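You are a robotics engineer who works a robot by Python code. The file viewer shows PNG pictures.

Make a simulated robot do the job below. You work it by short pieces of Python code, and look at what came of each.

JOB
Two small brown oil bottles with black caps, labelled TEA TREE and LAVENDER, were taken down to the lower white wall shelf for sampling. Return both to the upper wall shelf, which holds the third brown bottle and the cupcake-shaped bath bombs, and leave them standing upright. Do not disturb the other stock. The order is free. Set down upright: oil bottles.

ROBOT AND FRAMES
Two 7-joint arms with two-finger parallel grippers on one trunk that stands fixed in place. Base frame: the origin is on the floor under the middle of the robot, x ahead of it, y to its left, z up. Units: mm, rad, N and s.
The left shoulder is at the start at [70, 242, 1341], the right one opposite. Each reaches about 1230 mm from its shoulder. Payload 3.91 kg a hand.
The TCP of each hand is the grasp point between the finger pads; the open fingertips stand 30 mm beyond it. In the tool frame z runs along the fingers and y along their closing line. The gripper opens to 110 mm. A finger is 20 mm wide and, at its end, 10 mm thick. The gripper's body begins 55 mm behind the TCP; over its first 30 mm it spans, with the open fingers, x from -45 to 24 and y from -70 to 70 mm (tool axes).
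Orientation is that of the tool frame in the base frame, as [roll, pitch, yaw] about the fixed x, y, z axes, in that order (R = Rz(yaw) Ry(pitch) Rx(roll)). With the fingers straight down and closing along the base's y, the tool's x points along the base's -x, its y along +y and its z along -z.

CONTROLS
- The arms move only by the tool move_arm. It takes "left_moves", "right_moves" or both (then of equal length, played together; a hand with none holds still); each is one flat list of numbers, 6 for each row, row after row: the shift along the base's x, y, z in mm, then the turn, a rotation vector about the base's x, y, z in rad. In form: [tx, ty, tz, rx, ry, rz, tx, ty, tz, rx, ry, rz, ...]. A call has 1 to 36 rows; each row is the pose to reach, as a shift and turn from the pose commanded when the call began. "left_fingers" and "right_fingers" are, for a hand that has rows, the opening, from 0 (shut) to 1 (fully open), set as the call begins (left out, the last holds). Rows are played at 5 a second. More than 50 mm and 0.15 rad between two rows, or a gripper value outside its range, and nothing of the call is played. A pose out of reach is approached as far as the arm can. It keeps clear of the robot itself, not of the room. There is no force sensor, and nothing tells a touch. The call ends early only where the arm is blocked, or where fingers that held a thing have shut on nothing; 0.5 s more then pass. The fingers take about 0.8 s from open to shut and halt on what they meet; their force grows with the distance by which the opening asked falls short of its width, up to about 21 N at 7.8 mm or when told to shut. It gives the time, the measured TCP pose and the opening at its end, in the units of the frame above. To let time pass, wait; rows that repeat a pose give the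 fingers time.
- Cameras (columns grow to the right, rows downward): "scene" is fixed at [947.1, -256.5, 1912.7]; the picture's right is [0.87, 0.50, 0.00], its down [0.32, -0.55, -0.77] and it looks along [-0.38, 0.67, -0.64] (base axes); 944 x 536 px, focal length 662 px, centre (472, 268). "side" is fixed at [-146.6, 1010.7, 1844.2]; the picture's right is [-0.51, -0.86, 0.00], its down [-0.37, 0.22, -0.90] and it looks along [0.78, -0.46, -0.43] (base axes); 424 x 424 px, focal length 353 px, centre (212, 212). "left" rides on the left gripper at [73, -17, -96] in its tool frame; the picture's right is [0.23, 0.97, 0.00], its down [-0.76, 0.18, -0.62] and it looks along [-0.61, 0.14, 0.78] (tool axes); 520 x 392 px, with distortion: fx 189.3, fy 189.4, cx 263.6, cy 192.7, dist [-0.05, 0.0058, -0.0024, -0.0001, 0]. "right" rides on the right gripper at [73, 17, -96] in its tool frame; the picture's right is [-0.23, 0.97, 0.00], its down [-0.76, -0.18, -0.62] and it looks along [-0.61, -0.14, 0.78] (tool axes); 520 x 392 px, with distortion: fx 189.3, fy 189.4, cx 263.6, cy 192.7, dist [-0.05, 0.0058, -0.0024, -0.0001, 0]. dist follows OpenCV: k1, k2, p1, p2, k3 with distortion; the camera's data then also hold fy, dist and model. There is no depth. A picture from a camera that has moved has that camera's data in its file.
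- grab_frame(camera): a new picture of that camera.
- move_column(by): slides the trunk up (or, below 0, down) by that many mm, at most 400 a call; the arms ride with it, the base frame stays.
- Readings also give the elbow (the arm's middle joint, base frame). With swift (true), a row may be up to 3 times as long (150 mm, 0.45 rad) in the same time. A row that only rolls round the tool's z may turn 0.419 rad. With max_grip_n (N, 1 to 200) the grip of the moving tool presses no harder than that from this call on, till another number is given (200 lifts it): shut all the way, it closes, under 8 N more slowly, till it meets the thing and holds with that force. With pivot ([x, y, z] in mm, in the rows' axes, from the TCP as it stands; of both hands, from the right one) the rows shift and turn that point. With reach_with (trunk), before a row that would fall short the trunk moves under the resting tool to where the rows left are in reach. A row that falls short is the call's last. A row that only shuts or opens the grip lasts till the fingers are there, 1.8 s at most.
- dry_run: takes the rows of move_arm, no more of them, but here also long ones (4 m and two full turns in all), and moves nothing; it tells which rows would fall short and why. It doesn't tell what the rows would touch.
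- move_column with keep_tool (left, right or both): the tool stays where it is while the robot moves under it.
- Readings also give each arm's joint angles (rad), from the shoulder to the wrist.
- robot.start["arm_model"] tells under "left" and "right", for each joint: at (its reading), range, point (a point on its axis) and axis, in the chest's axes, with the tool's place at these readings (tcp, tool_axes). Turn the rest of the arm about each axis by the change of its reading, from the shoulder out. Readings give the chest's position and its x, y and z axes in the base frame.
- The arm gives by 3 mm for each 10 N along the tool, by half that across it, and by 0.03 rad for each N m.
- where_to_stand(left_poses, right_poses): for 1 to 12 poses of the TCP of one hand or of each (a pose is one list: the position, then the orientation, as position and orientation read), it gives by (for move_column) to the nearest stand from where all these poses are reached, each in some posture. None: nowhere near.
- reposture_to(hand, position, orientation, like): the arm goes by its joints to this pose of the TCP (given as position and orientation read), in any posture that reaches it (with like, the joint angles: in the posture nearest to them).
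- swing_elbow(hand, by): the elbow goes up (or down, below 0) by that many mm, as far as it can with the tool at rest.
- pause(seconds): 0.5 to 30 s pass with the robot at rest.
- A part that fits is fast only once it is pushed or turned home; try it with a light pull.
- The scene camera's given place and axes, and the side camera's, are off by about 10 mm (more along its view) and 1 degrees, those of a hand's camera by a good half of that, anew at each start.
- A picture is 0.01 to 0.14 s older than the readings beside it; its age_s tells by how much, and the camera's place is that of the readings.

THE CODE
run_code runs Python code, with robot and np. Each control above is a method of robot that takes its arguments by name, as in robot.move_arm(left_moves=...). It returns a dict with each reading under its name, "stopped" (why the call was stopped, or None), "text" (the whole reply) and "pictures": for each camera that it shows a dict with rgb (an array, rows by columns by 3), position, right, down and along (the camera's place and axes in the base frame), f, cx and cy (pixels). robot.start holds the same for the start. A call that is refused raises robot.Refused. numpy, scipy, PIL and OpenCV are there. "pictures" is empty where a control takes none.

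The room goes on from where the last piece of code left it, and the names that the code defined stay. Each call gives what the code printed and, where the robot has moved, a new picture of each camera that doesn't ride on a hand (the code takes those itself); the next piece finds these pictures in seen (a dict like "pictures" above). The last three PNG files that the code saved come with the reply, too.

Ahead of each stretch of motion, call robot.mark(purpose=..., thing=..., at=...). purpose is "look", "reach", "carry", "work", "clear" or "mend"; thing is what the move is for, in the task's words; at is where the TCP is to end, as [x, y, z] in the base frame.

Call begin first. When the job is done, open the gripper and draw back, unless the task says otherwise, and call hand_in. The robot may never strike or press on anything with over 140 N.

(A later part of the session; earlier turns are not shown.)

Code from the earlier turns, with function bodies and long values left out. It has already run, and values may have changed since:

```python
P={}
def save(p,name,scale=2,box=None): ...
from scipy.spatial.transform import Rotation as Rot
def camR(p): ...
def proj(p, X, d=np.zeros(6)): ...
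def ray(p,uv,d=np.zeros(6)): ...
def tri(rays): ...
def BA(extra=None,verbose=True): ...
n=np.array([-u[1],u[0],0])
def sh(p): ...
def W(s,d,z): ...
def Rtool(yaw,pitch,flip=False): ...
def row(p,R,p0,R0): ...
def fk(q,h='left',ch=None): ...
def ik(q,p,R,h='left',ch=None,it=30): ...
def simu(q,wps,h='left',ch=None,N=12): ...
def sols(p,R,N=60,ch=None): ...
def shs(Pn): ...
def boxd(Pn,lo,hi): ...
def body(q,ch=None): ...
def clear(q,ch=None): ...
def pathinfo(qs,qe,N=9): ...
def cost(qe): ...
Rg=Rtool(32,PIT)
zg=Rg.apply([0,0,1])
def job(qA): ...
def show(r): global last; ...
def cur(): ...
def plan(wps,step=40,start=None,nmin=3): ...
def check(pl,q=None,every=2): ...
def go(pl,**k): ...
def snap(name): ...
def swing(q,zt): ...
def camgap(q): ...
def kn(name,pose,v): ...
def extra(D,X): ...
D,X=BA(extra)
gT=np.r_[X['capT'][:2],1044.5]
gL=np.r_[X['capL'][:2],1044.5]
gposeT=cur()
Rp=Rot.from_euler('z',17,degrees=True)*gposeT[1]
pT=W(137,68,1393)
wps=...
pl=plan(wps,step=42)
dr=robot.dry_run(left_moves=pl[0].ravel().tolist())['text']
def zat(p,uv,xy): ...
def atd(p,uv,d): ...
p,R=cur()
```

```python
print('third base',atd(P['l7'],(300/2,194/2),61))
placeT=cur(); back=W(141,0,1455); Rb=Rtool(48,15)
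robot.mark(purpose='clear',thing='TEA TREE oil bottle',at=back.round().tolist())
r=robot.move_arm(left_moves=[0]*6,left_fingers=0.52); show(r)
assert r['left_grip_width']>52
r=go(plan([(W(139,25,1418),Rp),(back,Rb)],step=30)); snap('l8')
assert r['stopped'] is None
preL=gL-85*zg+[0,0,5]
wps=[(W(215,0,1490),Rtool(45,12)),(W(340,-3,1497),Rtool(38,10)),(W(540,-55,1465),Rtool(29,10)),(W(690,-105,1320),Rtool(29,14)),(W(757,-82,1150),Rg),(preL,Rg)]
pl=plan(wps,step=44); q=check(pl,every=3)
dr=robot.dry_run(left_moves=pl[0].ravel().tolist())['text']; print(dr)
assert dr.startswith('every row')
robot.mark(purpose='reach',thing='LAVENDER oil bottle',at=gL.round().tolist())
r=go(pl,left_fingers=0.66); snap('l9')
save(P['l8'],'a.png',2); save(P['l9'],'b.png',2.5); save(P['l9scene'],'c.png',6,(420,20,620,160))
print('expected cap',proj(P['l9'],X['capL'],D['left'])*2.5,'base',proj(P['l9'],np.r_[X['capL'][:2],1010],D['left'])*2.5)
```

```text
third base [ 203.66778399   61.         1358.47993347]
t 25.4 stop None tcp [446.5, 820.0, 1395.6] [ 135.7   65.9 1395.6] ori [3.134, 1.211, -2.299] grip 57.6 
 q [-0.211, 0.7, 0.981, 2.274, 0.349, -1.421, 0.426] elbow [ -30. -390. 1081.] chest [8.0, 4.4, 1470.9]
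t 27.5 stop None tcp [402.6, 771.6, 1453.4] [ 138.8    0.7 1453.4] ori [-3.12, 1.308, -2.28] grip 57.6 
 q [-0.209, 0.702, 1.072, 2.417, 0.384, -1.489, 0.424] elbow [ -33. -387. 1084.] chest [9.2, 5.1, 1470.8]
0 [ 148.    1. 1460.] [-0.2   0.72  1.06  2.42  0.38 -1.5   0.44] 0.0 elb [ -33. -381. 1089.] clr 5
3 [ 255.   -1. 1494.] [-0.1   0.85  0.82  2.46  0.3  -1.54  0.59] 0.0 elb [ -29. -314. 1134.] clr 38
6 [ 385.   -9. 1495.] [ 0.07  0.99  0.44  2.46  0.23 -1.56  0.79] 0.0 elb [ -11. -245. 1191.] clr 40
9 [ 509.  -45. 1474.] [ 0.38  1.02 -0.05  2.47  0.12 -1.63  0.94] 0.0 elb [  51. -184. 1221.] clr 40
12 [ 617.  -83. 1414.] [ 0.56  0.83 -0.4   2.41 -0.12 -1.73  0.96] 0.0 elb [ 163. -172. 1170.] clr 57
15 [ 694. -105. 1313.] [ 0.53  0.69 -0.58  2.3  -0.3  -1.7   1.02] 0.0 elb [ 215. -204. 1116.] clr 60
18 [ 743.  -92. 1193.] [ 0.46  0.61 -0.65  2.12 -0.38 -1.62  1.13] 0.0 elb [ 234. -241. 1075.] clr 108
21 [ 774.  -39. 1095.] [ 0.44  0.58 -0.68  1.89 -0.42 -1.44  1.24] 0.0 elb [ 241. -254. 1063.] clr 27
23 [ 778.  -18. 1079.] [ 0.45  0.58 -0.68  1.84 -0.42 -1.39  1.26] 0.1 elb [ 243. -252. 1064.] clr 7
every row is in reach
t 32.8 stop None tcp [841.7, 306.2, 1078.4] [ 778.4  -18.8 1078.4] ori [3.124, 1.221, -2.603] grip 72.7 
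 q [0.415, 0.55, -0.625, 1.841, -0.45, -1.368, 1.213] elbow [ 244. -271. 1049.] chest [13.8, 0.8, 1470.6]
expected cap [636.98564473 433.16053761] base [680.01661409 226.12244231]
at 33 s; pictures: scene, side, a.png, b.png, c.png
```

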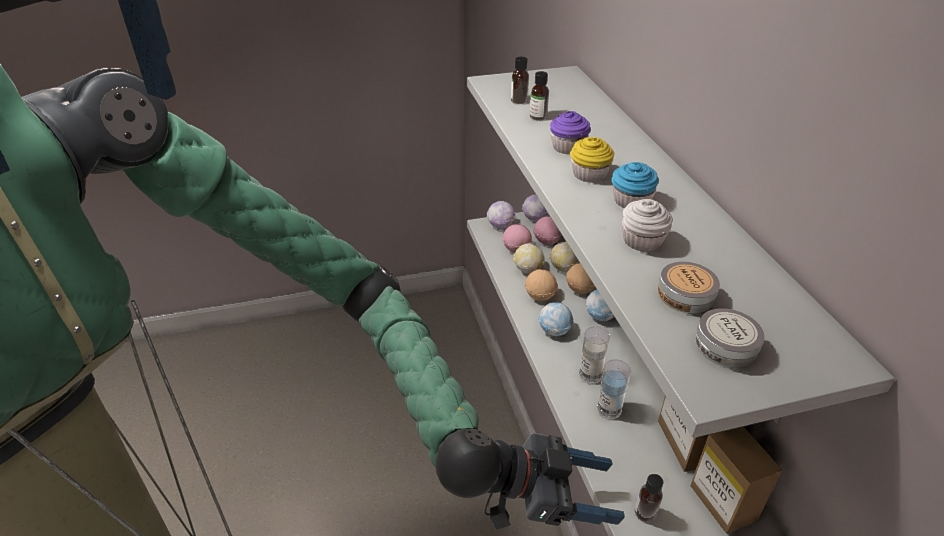

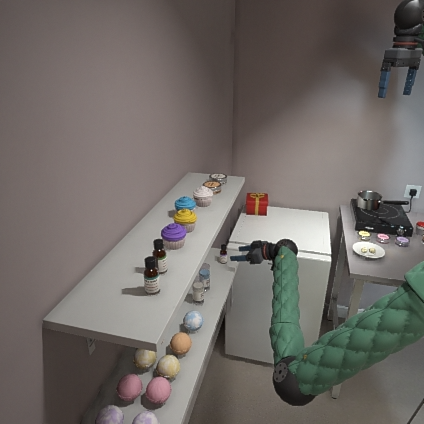

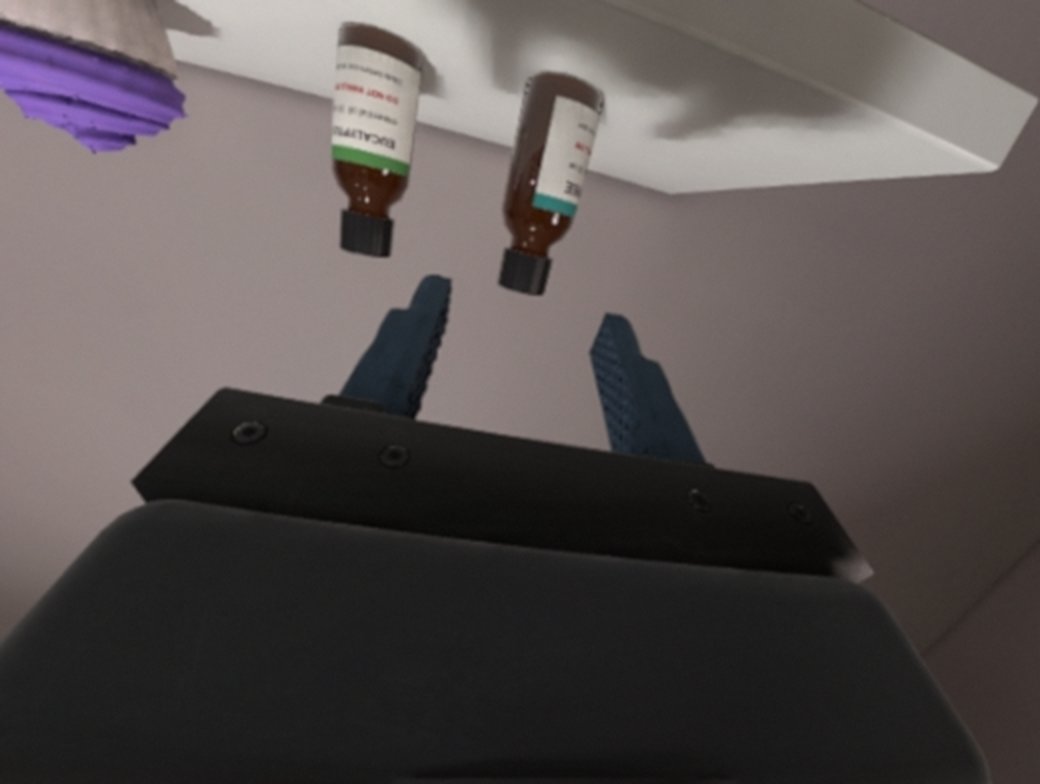

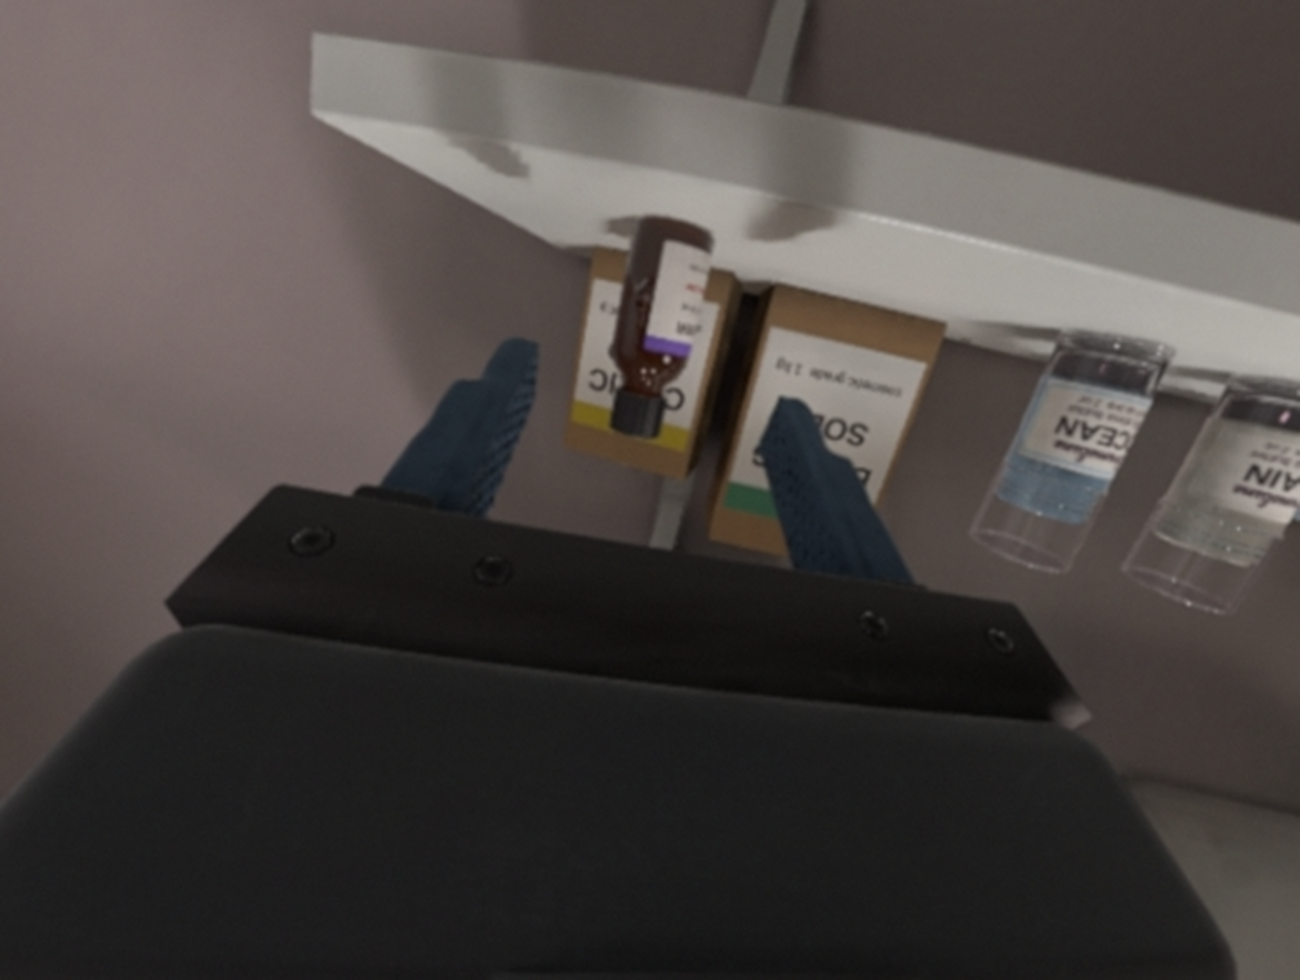

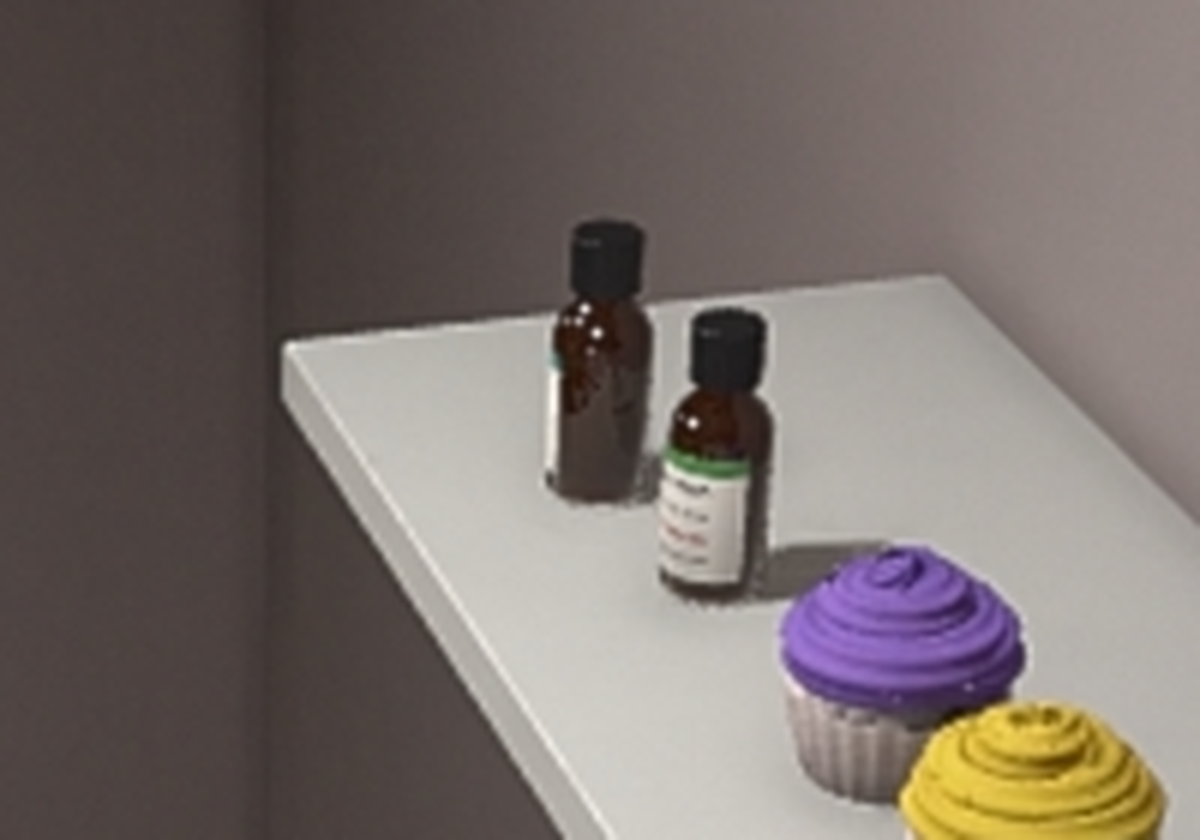

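```python
robot.mark(purpose='reach',thing='LAVENDER oil bottle',at=gL.round().tolist())
r=go(plan([(gL,Rg)],step=28))
assert r['stopped'] is None and np.linalg.norm(np.array(r['left_position'])-gL)<5
r=robot.move_arm(left_moves=[0]*6,left_fingers=0.0,max_grip_n=15); show(r); snap('m1')
save(P['m1'],'a.png',2)
gposeL=cur()
Rp=Rot.from_euler('z',16,degrees=True)*gposeL[1]
pL=W(63,66,gposeL[0][2]+350)
wps=[(gposeL[0]+[0,0,28]-8*n,Rg),(W(755,-65,1150),Rg),(W(665,-90,1335),Rtool(29,14)),(W(535,-52,1462),Rtool(29,10)),(W(330,-2,1503),Rtool(38,10)),(W(115,8,1495),Rtool(46,15)),(W(65,48,1450),Rp),(pL+[0,0,14],Rp)]
pl=plan(wps,step=43); q=check(pl,every=2)
dr=robot.dry_run(left_moves=pl[0].ravel().tolist())['text']; print(dr)
```

```text
t 34.4 stop None tcp [911.6, 347.1, 1045.1] [ 799.    59.5 1045.1] ori [-3.135, 1.22, -2.58] grip 72.7 
 q [0.482, 0.534, -0.614, 1.635, -0.429, -1.215, 1.248] elbow [ 273. -251. 1063.] chest [13.3, 1.2, 1470.7]
t 36.5 stop None tcp [912.0, 347.3, 1044.6] [ 799.1   59.9 1044.6] ori [-3.13, 1.218, -2.566] grip 31.5 
 q [0.482, 0.529, -0.613, 1.634, -0.433, -1.222, 1.25] elbow [ 277. -256. 1063.] chest [13.3, 1.2, 1470.7]
0 [ 799.   58. 1055.] [ 0.49  0.53 -0.61  1.65 -0.42 -1.24  1.23] 0.1 elb [ 276. -252. 1063.] clr -50
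2 [ 791.   14. 1102.] [ 0.47  0.54 -0.61  1.79 -0.41 -1.35  1.18] 0.0 elb [ 266. -253. 1062.] clr -19
4 [ 763.  -56. 1137.] [ 0.42  0.56 -0.61  1.98 -0.42 -1.5   1.15] 0.0 elb [ 244. -264. 1054.] clr 52
6 [ 728.  -79. 1208.] [ 0.43  0.61 -0.57  2.14 -0.37 -1.59  1.07] 0.0 elb [ 226. -249. 1069.] clr 108
8 [ 694.  -88. 1284.] [ 0.46  0.66 -0.52  2.26 -0.31 -1.64  1.01] 0.0 elb [ 210. -226. 1093.] clr 64
10 [ 651.  -89. 1355.] [ 0.49  0.73 -0.44  2.36 -0.23 -1.69  0.95] 0.0 elb [ 189. -203. 1123.] clr 40
12 [ 598.  -73. 1418.] [ 0.5   0.83 -0.31  2.42 -0.1  -1.7   0.92] 0.0 elb [ 151. -184. 1159.] clr 54
14 [ 533.  -51. 1463.] [ 0.43  0.95 -0.11  2.46  0.06 -1.65  0.91] 0.0 elb [  85. -182. 1197.] clr 42
16 [ 456.  -29. 1486.] [ 0.22  1.05  0.18  2.47  0.19 -1.59  0.91] 0.0 elb [   9. -208. 1223.] clr 38
18 [ 376.   -8. 1500.] [ 0.02  1.03  0.49  2.46  0.25 -1.55  0.82] 0.0 elb [ -29. -248. 1207.] clr 46
20 [ 293.    0. 1503.] [-0.1   0.93  0.75  2.46  0.32 -1.52  0.68] 0.0 elb [ -42. -295. 1165.] clr 48
22 [ 210.    3. 1501.] [-0.18  0.84  0.97  2.44  0.41 -1.5   0.54] 0.0 elb [ -49. -336. 1134.] clr 46
24 [ 127.    7. 1496.] [-0.22  0.79  1.14  2.38  0.5  -1.51  0.41] 0.0 elb [ -55. -366. 1118.] clr 39
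26 [  67.   42. 1458.] [-0.25  0.76  1.19  2.27  0.53 -1.49  0.34] 0.0 elb [ -58. -384. 1109.] clr 53
28 [  63.   64. 1415.] [-0.26  0.7   1.15  2.23  0.49 -1.4   0.32] 0.0 elb [ -49. -404. 1089.] clr 39
29 [  63.   66. 1409.] [-0.26  0.69  1.15  2.22  0.48 -1.38  0.32] 0.1 elb [ -48. -407. 1086.] clr 33
every row is in reach
at 37 s; pictures: scene, side, a.png
```

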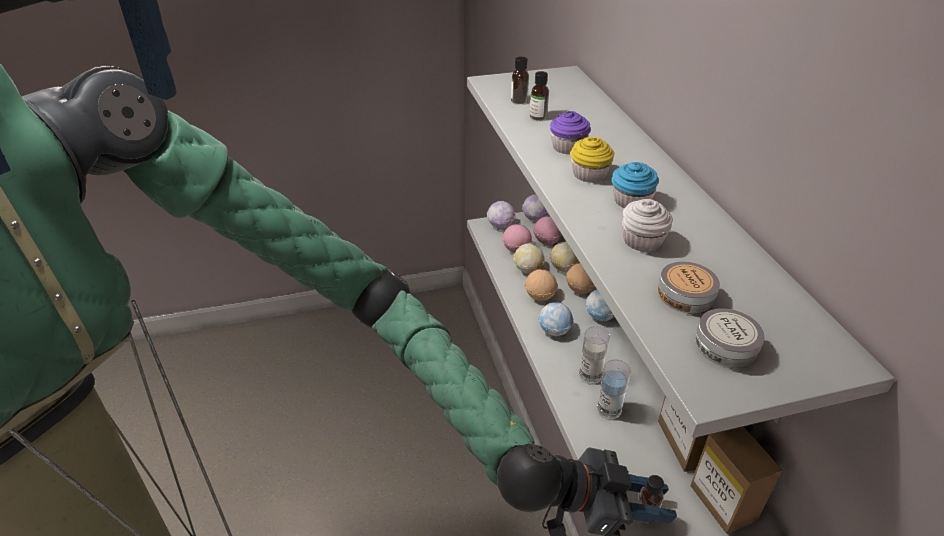

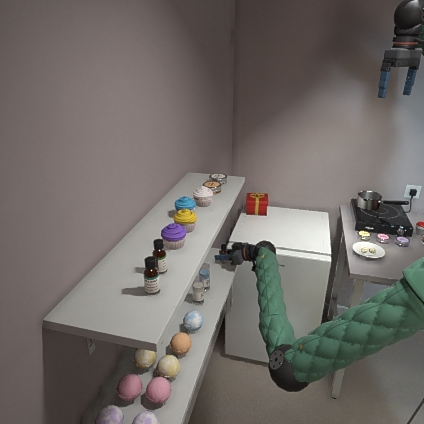

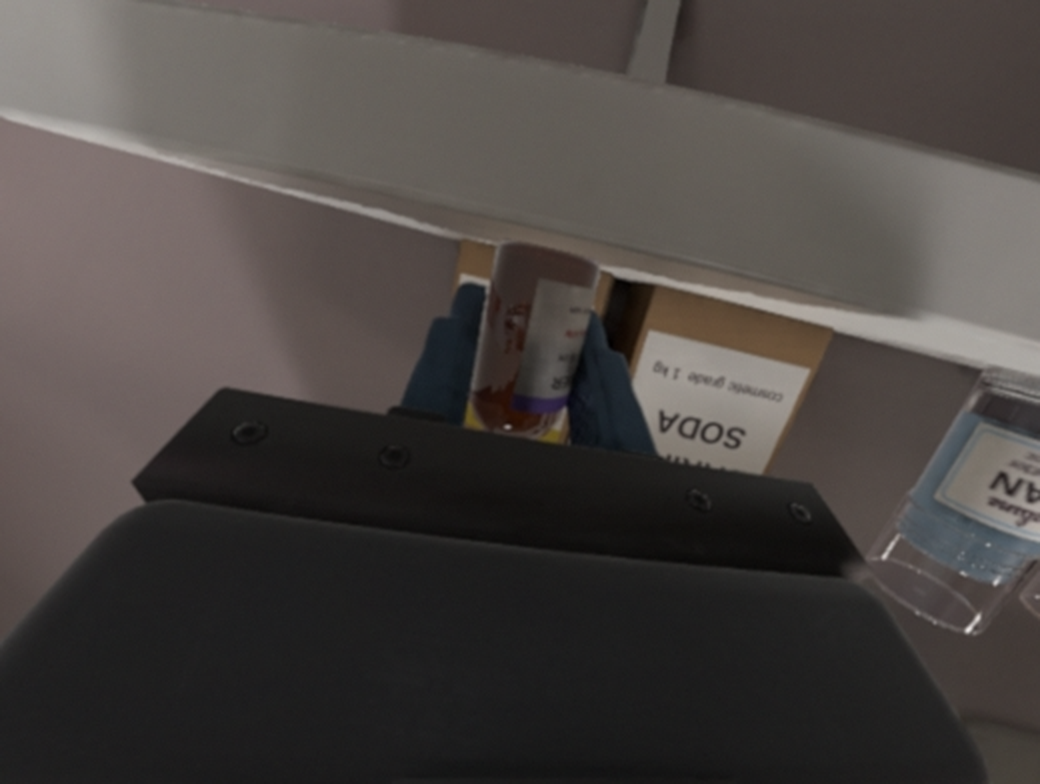

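```python
robot.mark(purpose='carry',thing='LAVENDER oil bottle',at=pL.round().tolist())
r=go(pl); snap('m2')
save(P['m2'],'a.png',2); save(P['m2scene'],'b.png',6,(420,20,620,160))
print('held base front',atd(P['m2'],(550/2,247/2),sh(cur()[0])[1]-17),'pick',atd(P['m1'],(550/2,247/2),59.9-16.5),'tilt',np.degrees(np.arccos((cur()[1]*gposeL[1].inv()).apply([0,0,1])[2])))
```

```text
t 43.7 stop None tcp [395.4, 873.1, 1408.9] [  62.    67.5 1408.9] ori [-3.125, 1.224, -2.287] grip 31.5 
 q [-0.257, 0.688, 1.147, 2.22, 0.482, -1.367, 0.309] elbow [ -48. -408. 1085.] chest [7.8, 3.9, 1469.4]
held base front [  66.08811116   50.45693058 1372.19118053] pick [ 798.92568544   43.4        1008.83145679] tilt 0.35751822859405963
at 44 s; pictures: scene, side, a.png, b.png
```

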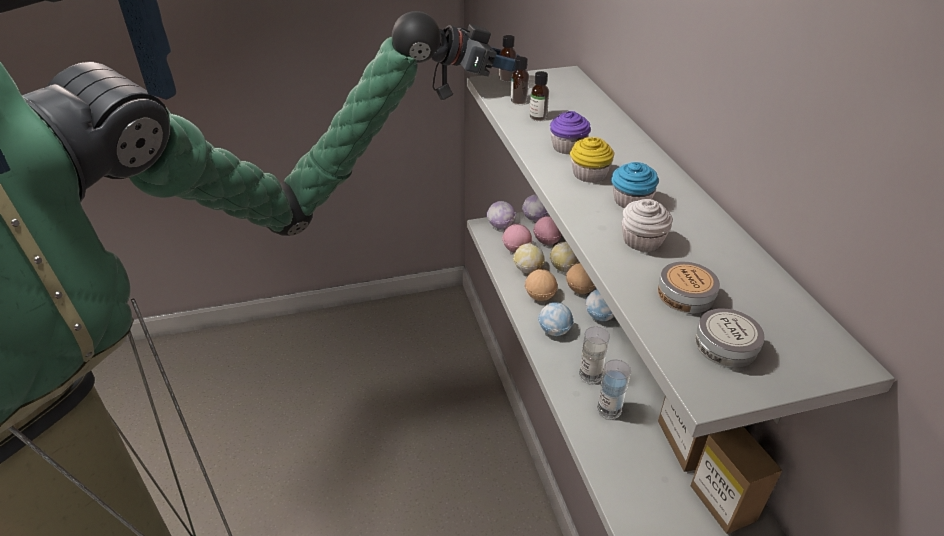

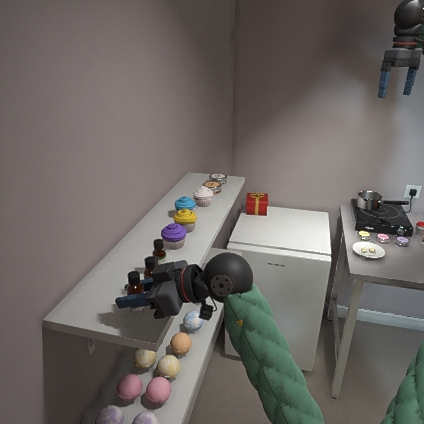

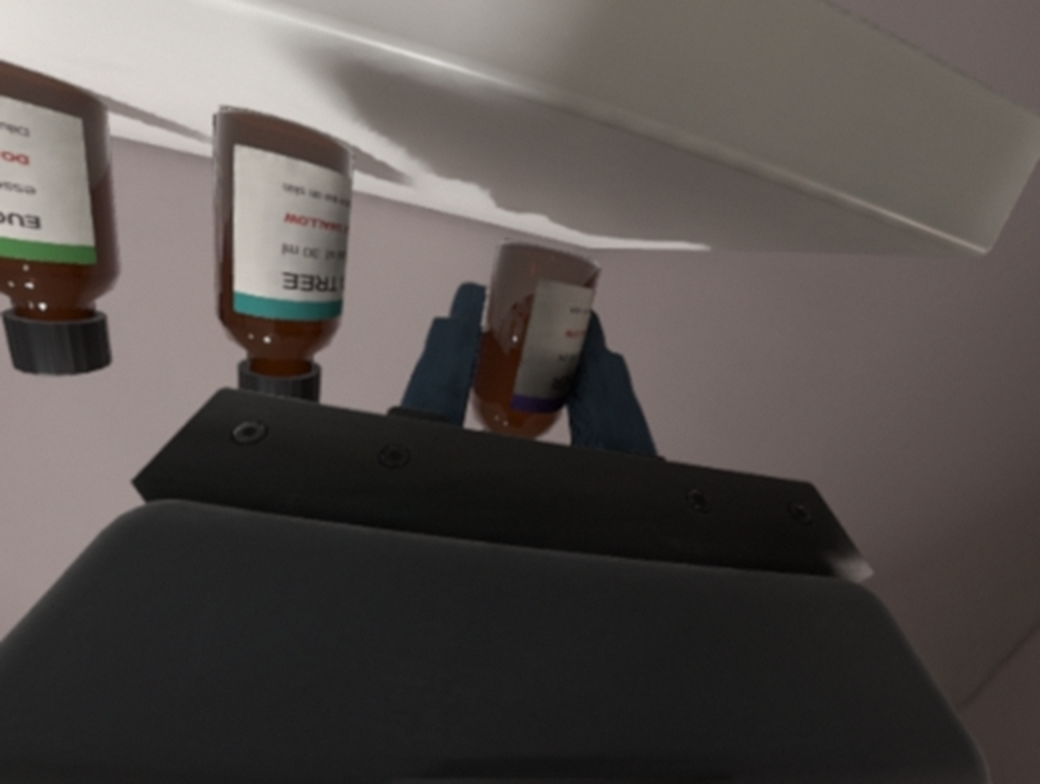

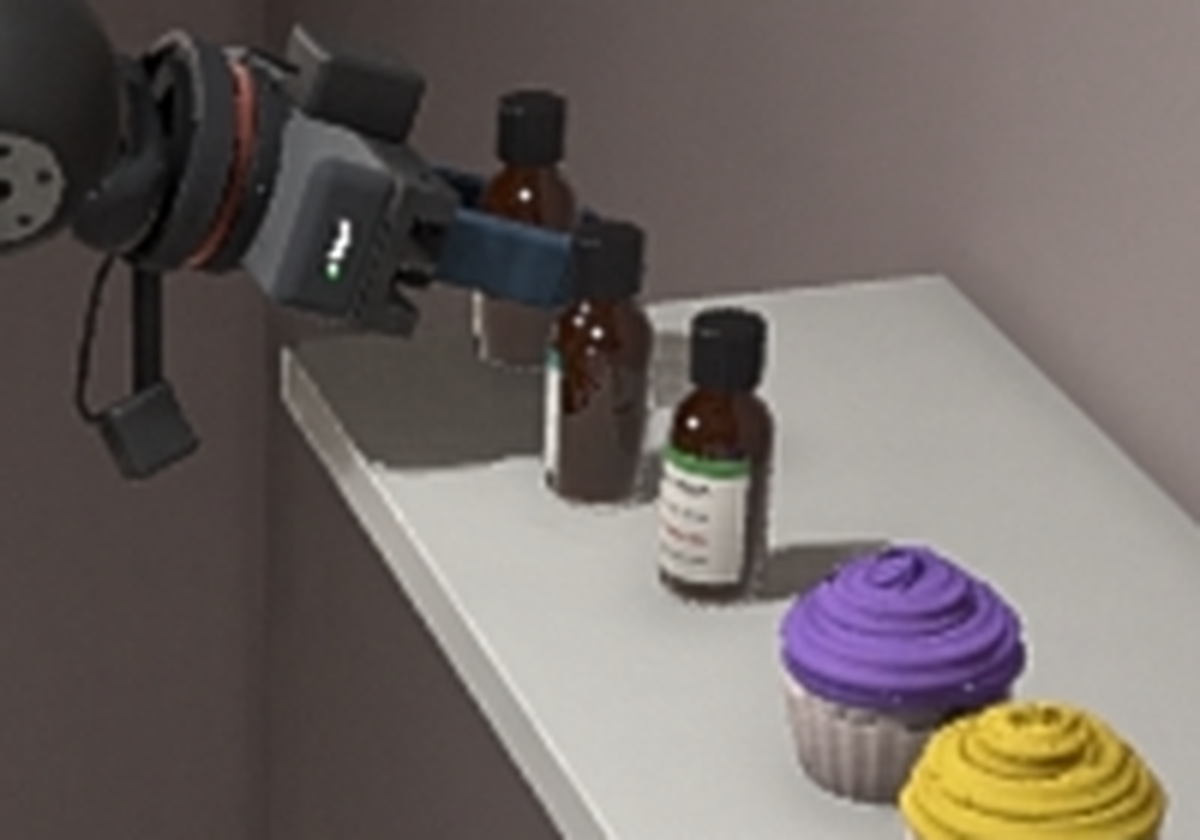

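```python
p,R=cur()
r=go(plan([(p-[0,0,15.0],R)],step=10)); snap('m3'); save(P['m3'],'a.png',2)
assert r['stopped'] is None and r['left_position'][2]<1396.5
end=W(55,-75,1470)
pl=plan([(W(64,20,1418),Rp),(W(63,-20,1440),Rtool(47,17)),(end,Rtool(42,12))],step=32); check(pl)
dr=robot.dry_run(left_moves=pl[0].ravel().tolist())['text']; print(dr)
robot.mark(purpose='clear',thing='LAVENDER oil bottle',at=end.round().tolist())
r=robot.move_arm(left_moves=[0]*6,left_fingers=0.54); show(r)
assert r['left_grip_width']>52 and dr.startswith('every row')
r=go(pl); snap('m4'); save(P['m4scene'],'b.png',6,(420,20,620,160))
a=np.array(P['scene']['rgb'])[20:536,440:900]; b=np.array(P['m4scene']['rgb'])[20:536,440:900]
save({'rgb':np.hstack([a,b,(a.astype(float)+b)/2])},'c.png',1.2)
```

```text
t 44.6 stop None tcp [395.6, 870.8, 1395.2] [  63.8   66.  1395.2] ori [-3.125, 1.226, -2.287] grip 31.5 
 q [-0.262, 0.663, 1.138, 2.222, 0.469, -1.344, 0.304] elbow [ -42. -416. 1075.] chest [7.8, 3.5, 1469.5]
0 [  64.   59. 1399.] [-0.27  0.67  1.15  2.24  0.48 -1.37  0.31] 0.1 elb [ -42. -418. 1077.] clr 23
2 [  64.   14. 1421.] [-0.28  0.66  1.21  2.32  0.52 -1.46  0.31] 0.0 elb [ -48. -427. 1077.] clr 45
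4 [  61.  -40. 1451.] [-0.3   0.62  1.32  2.42  0.61 -1.45  0.26] 0.0 elb [ -46. -446. 1067.] clr 73
6 [  56.  -71. 1468.] [-0.3   0.59  1.41  2.46  0.72 -1.44  0.21] 0.0 elb [ -43. -458. 1061.] clr 102
7 [  55.  -75. 1470.] [-0.3   0.59  1.42  2.47  0.74 -1.44  0.2 ] 0.1 elb [ -43. -459. 1060.] clr 107
every row is in reach
t 45.2 stop None tcp [395.3, 873.0, 1395.2] [  62.    67.3 1395.2] ori [-3.134, 1.221, -2.296] grip 59.6 
 q [-0.262, 0.665, 1.138, 2.22, 0.471, -1.347, 0.304] elbow [ -43. -417. 1075.] chest [8.0, 4.2, 1469.3]
t 47.8 stop None tcp [288.1, 779.1, 1467.4] [  52.4  -74.9 1467.4] ori [3.112, 1.353, -2.433] grip 59.6 
 q [-0.309, 0.586, 1.417, 2.466, 0.726, -1.422, 0.201] elbow [ -45. -462. 1058.] chest [7.2, 3.3, 1470.5]
at 48 s; pictures: scene, side, a.png, b.png, c.png
```

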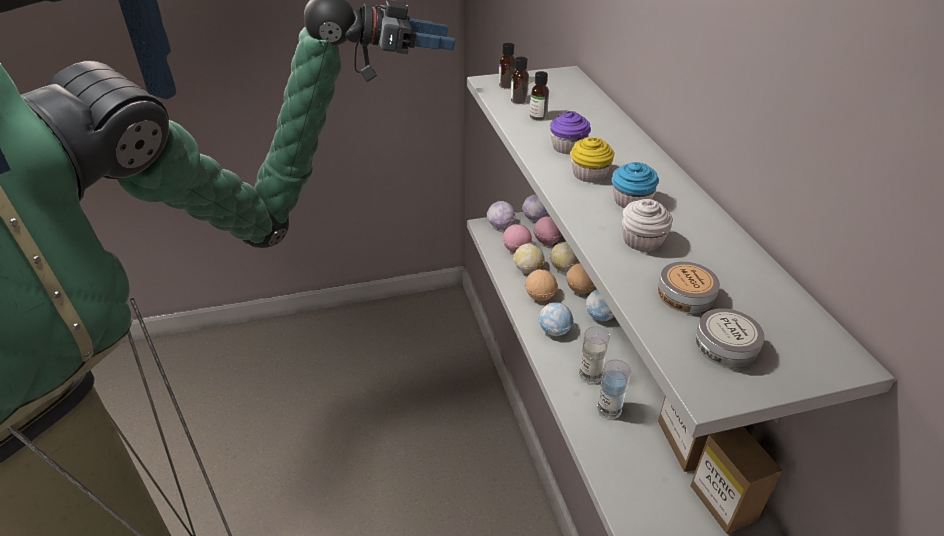

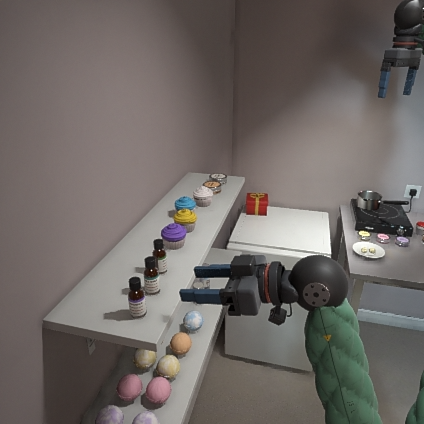

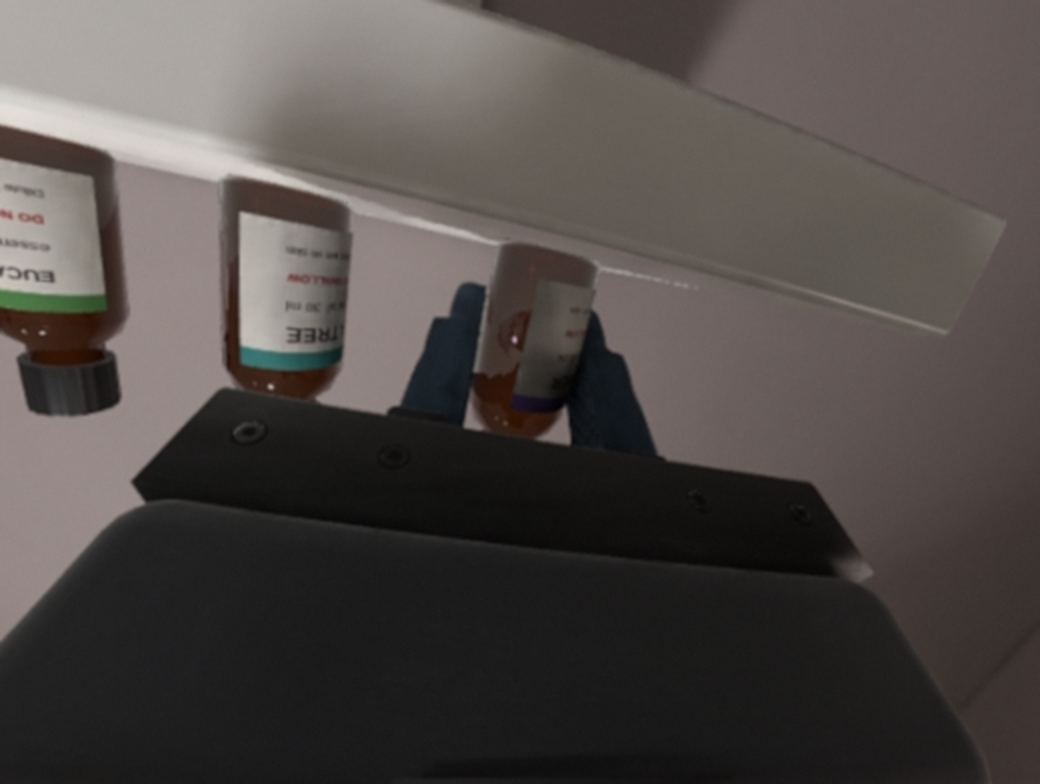

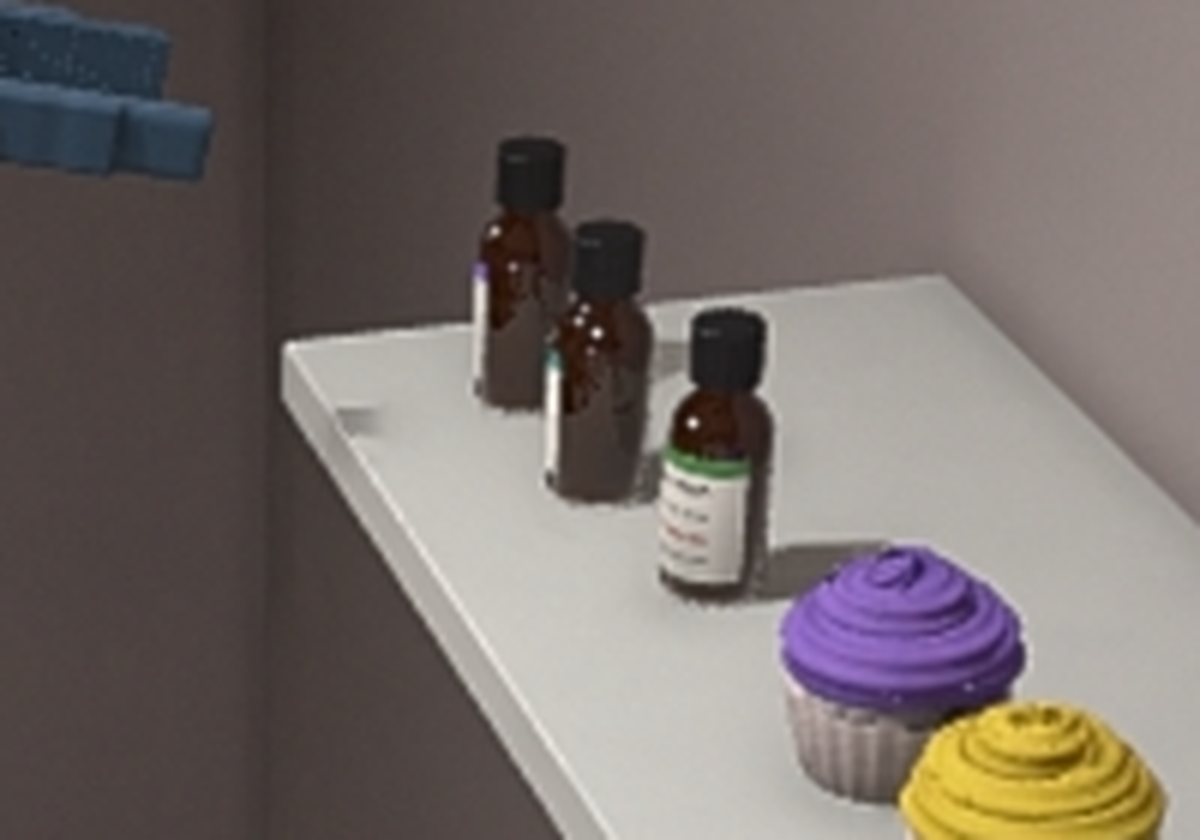

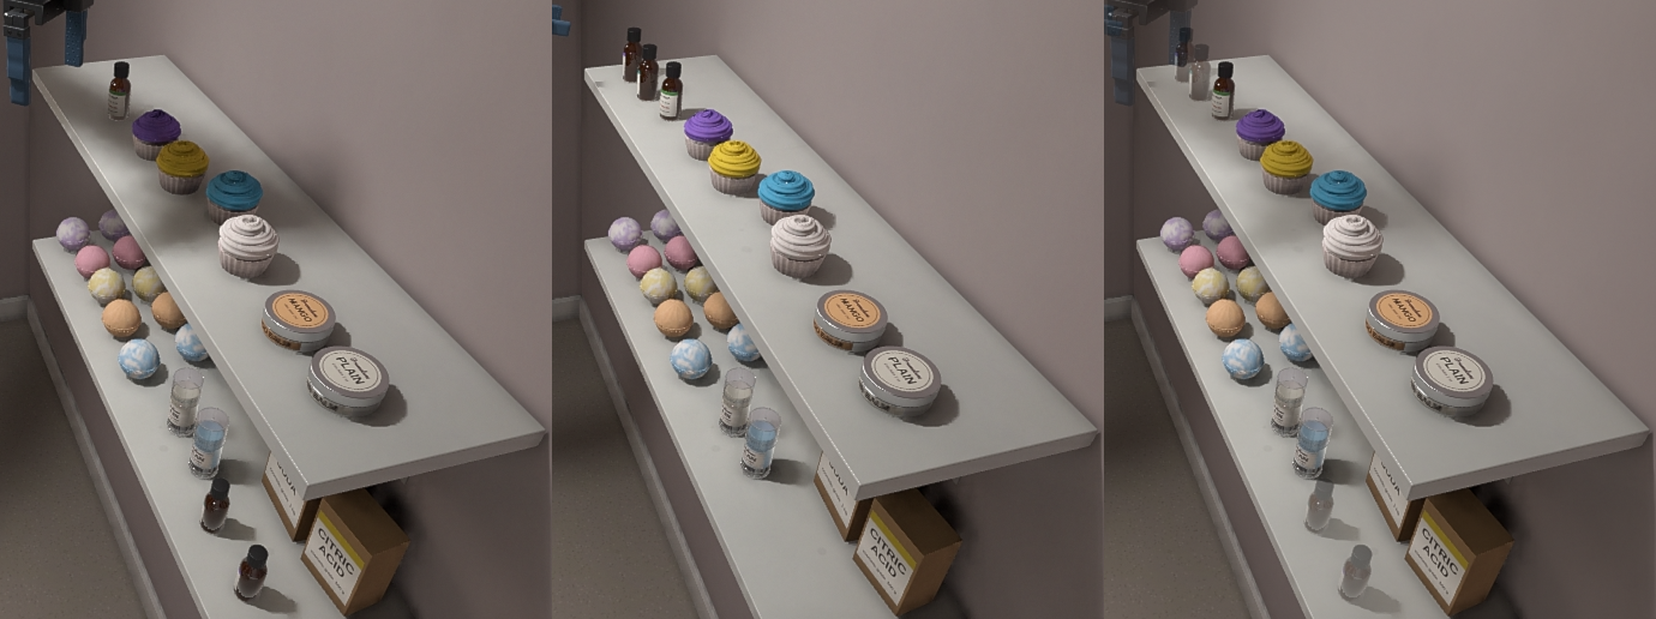

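Request:
hand_in()

```text
Handed in.
```

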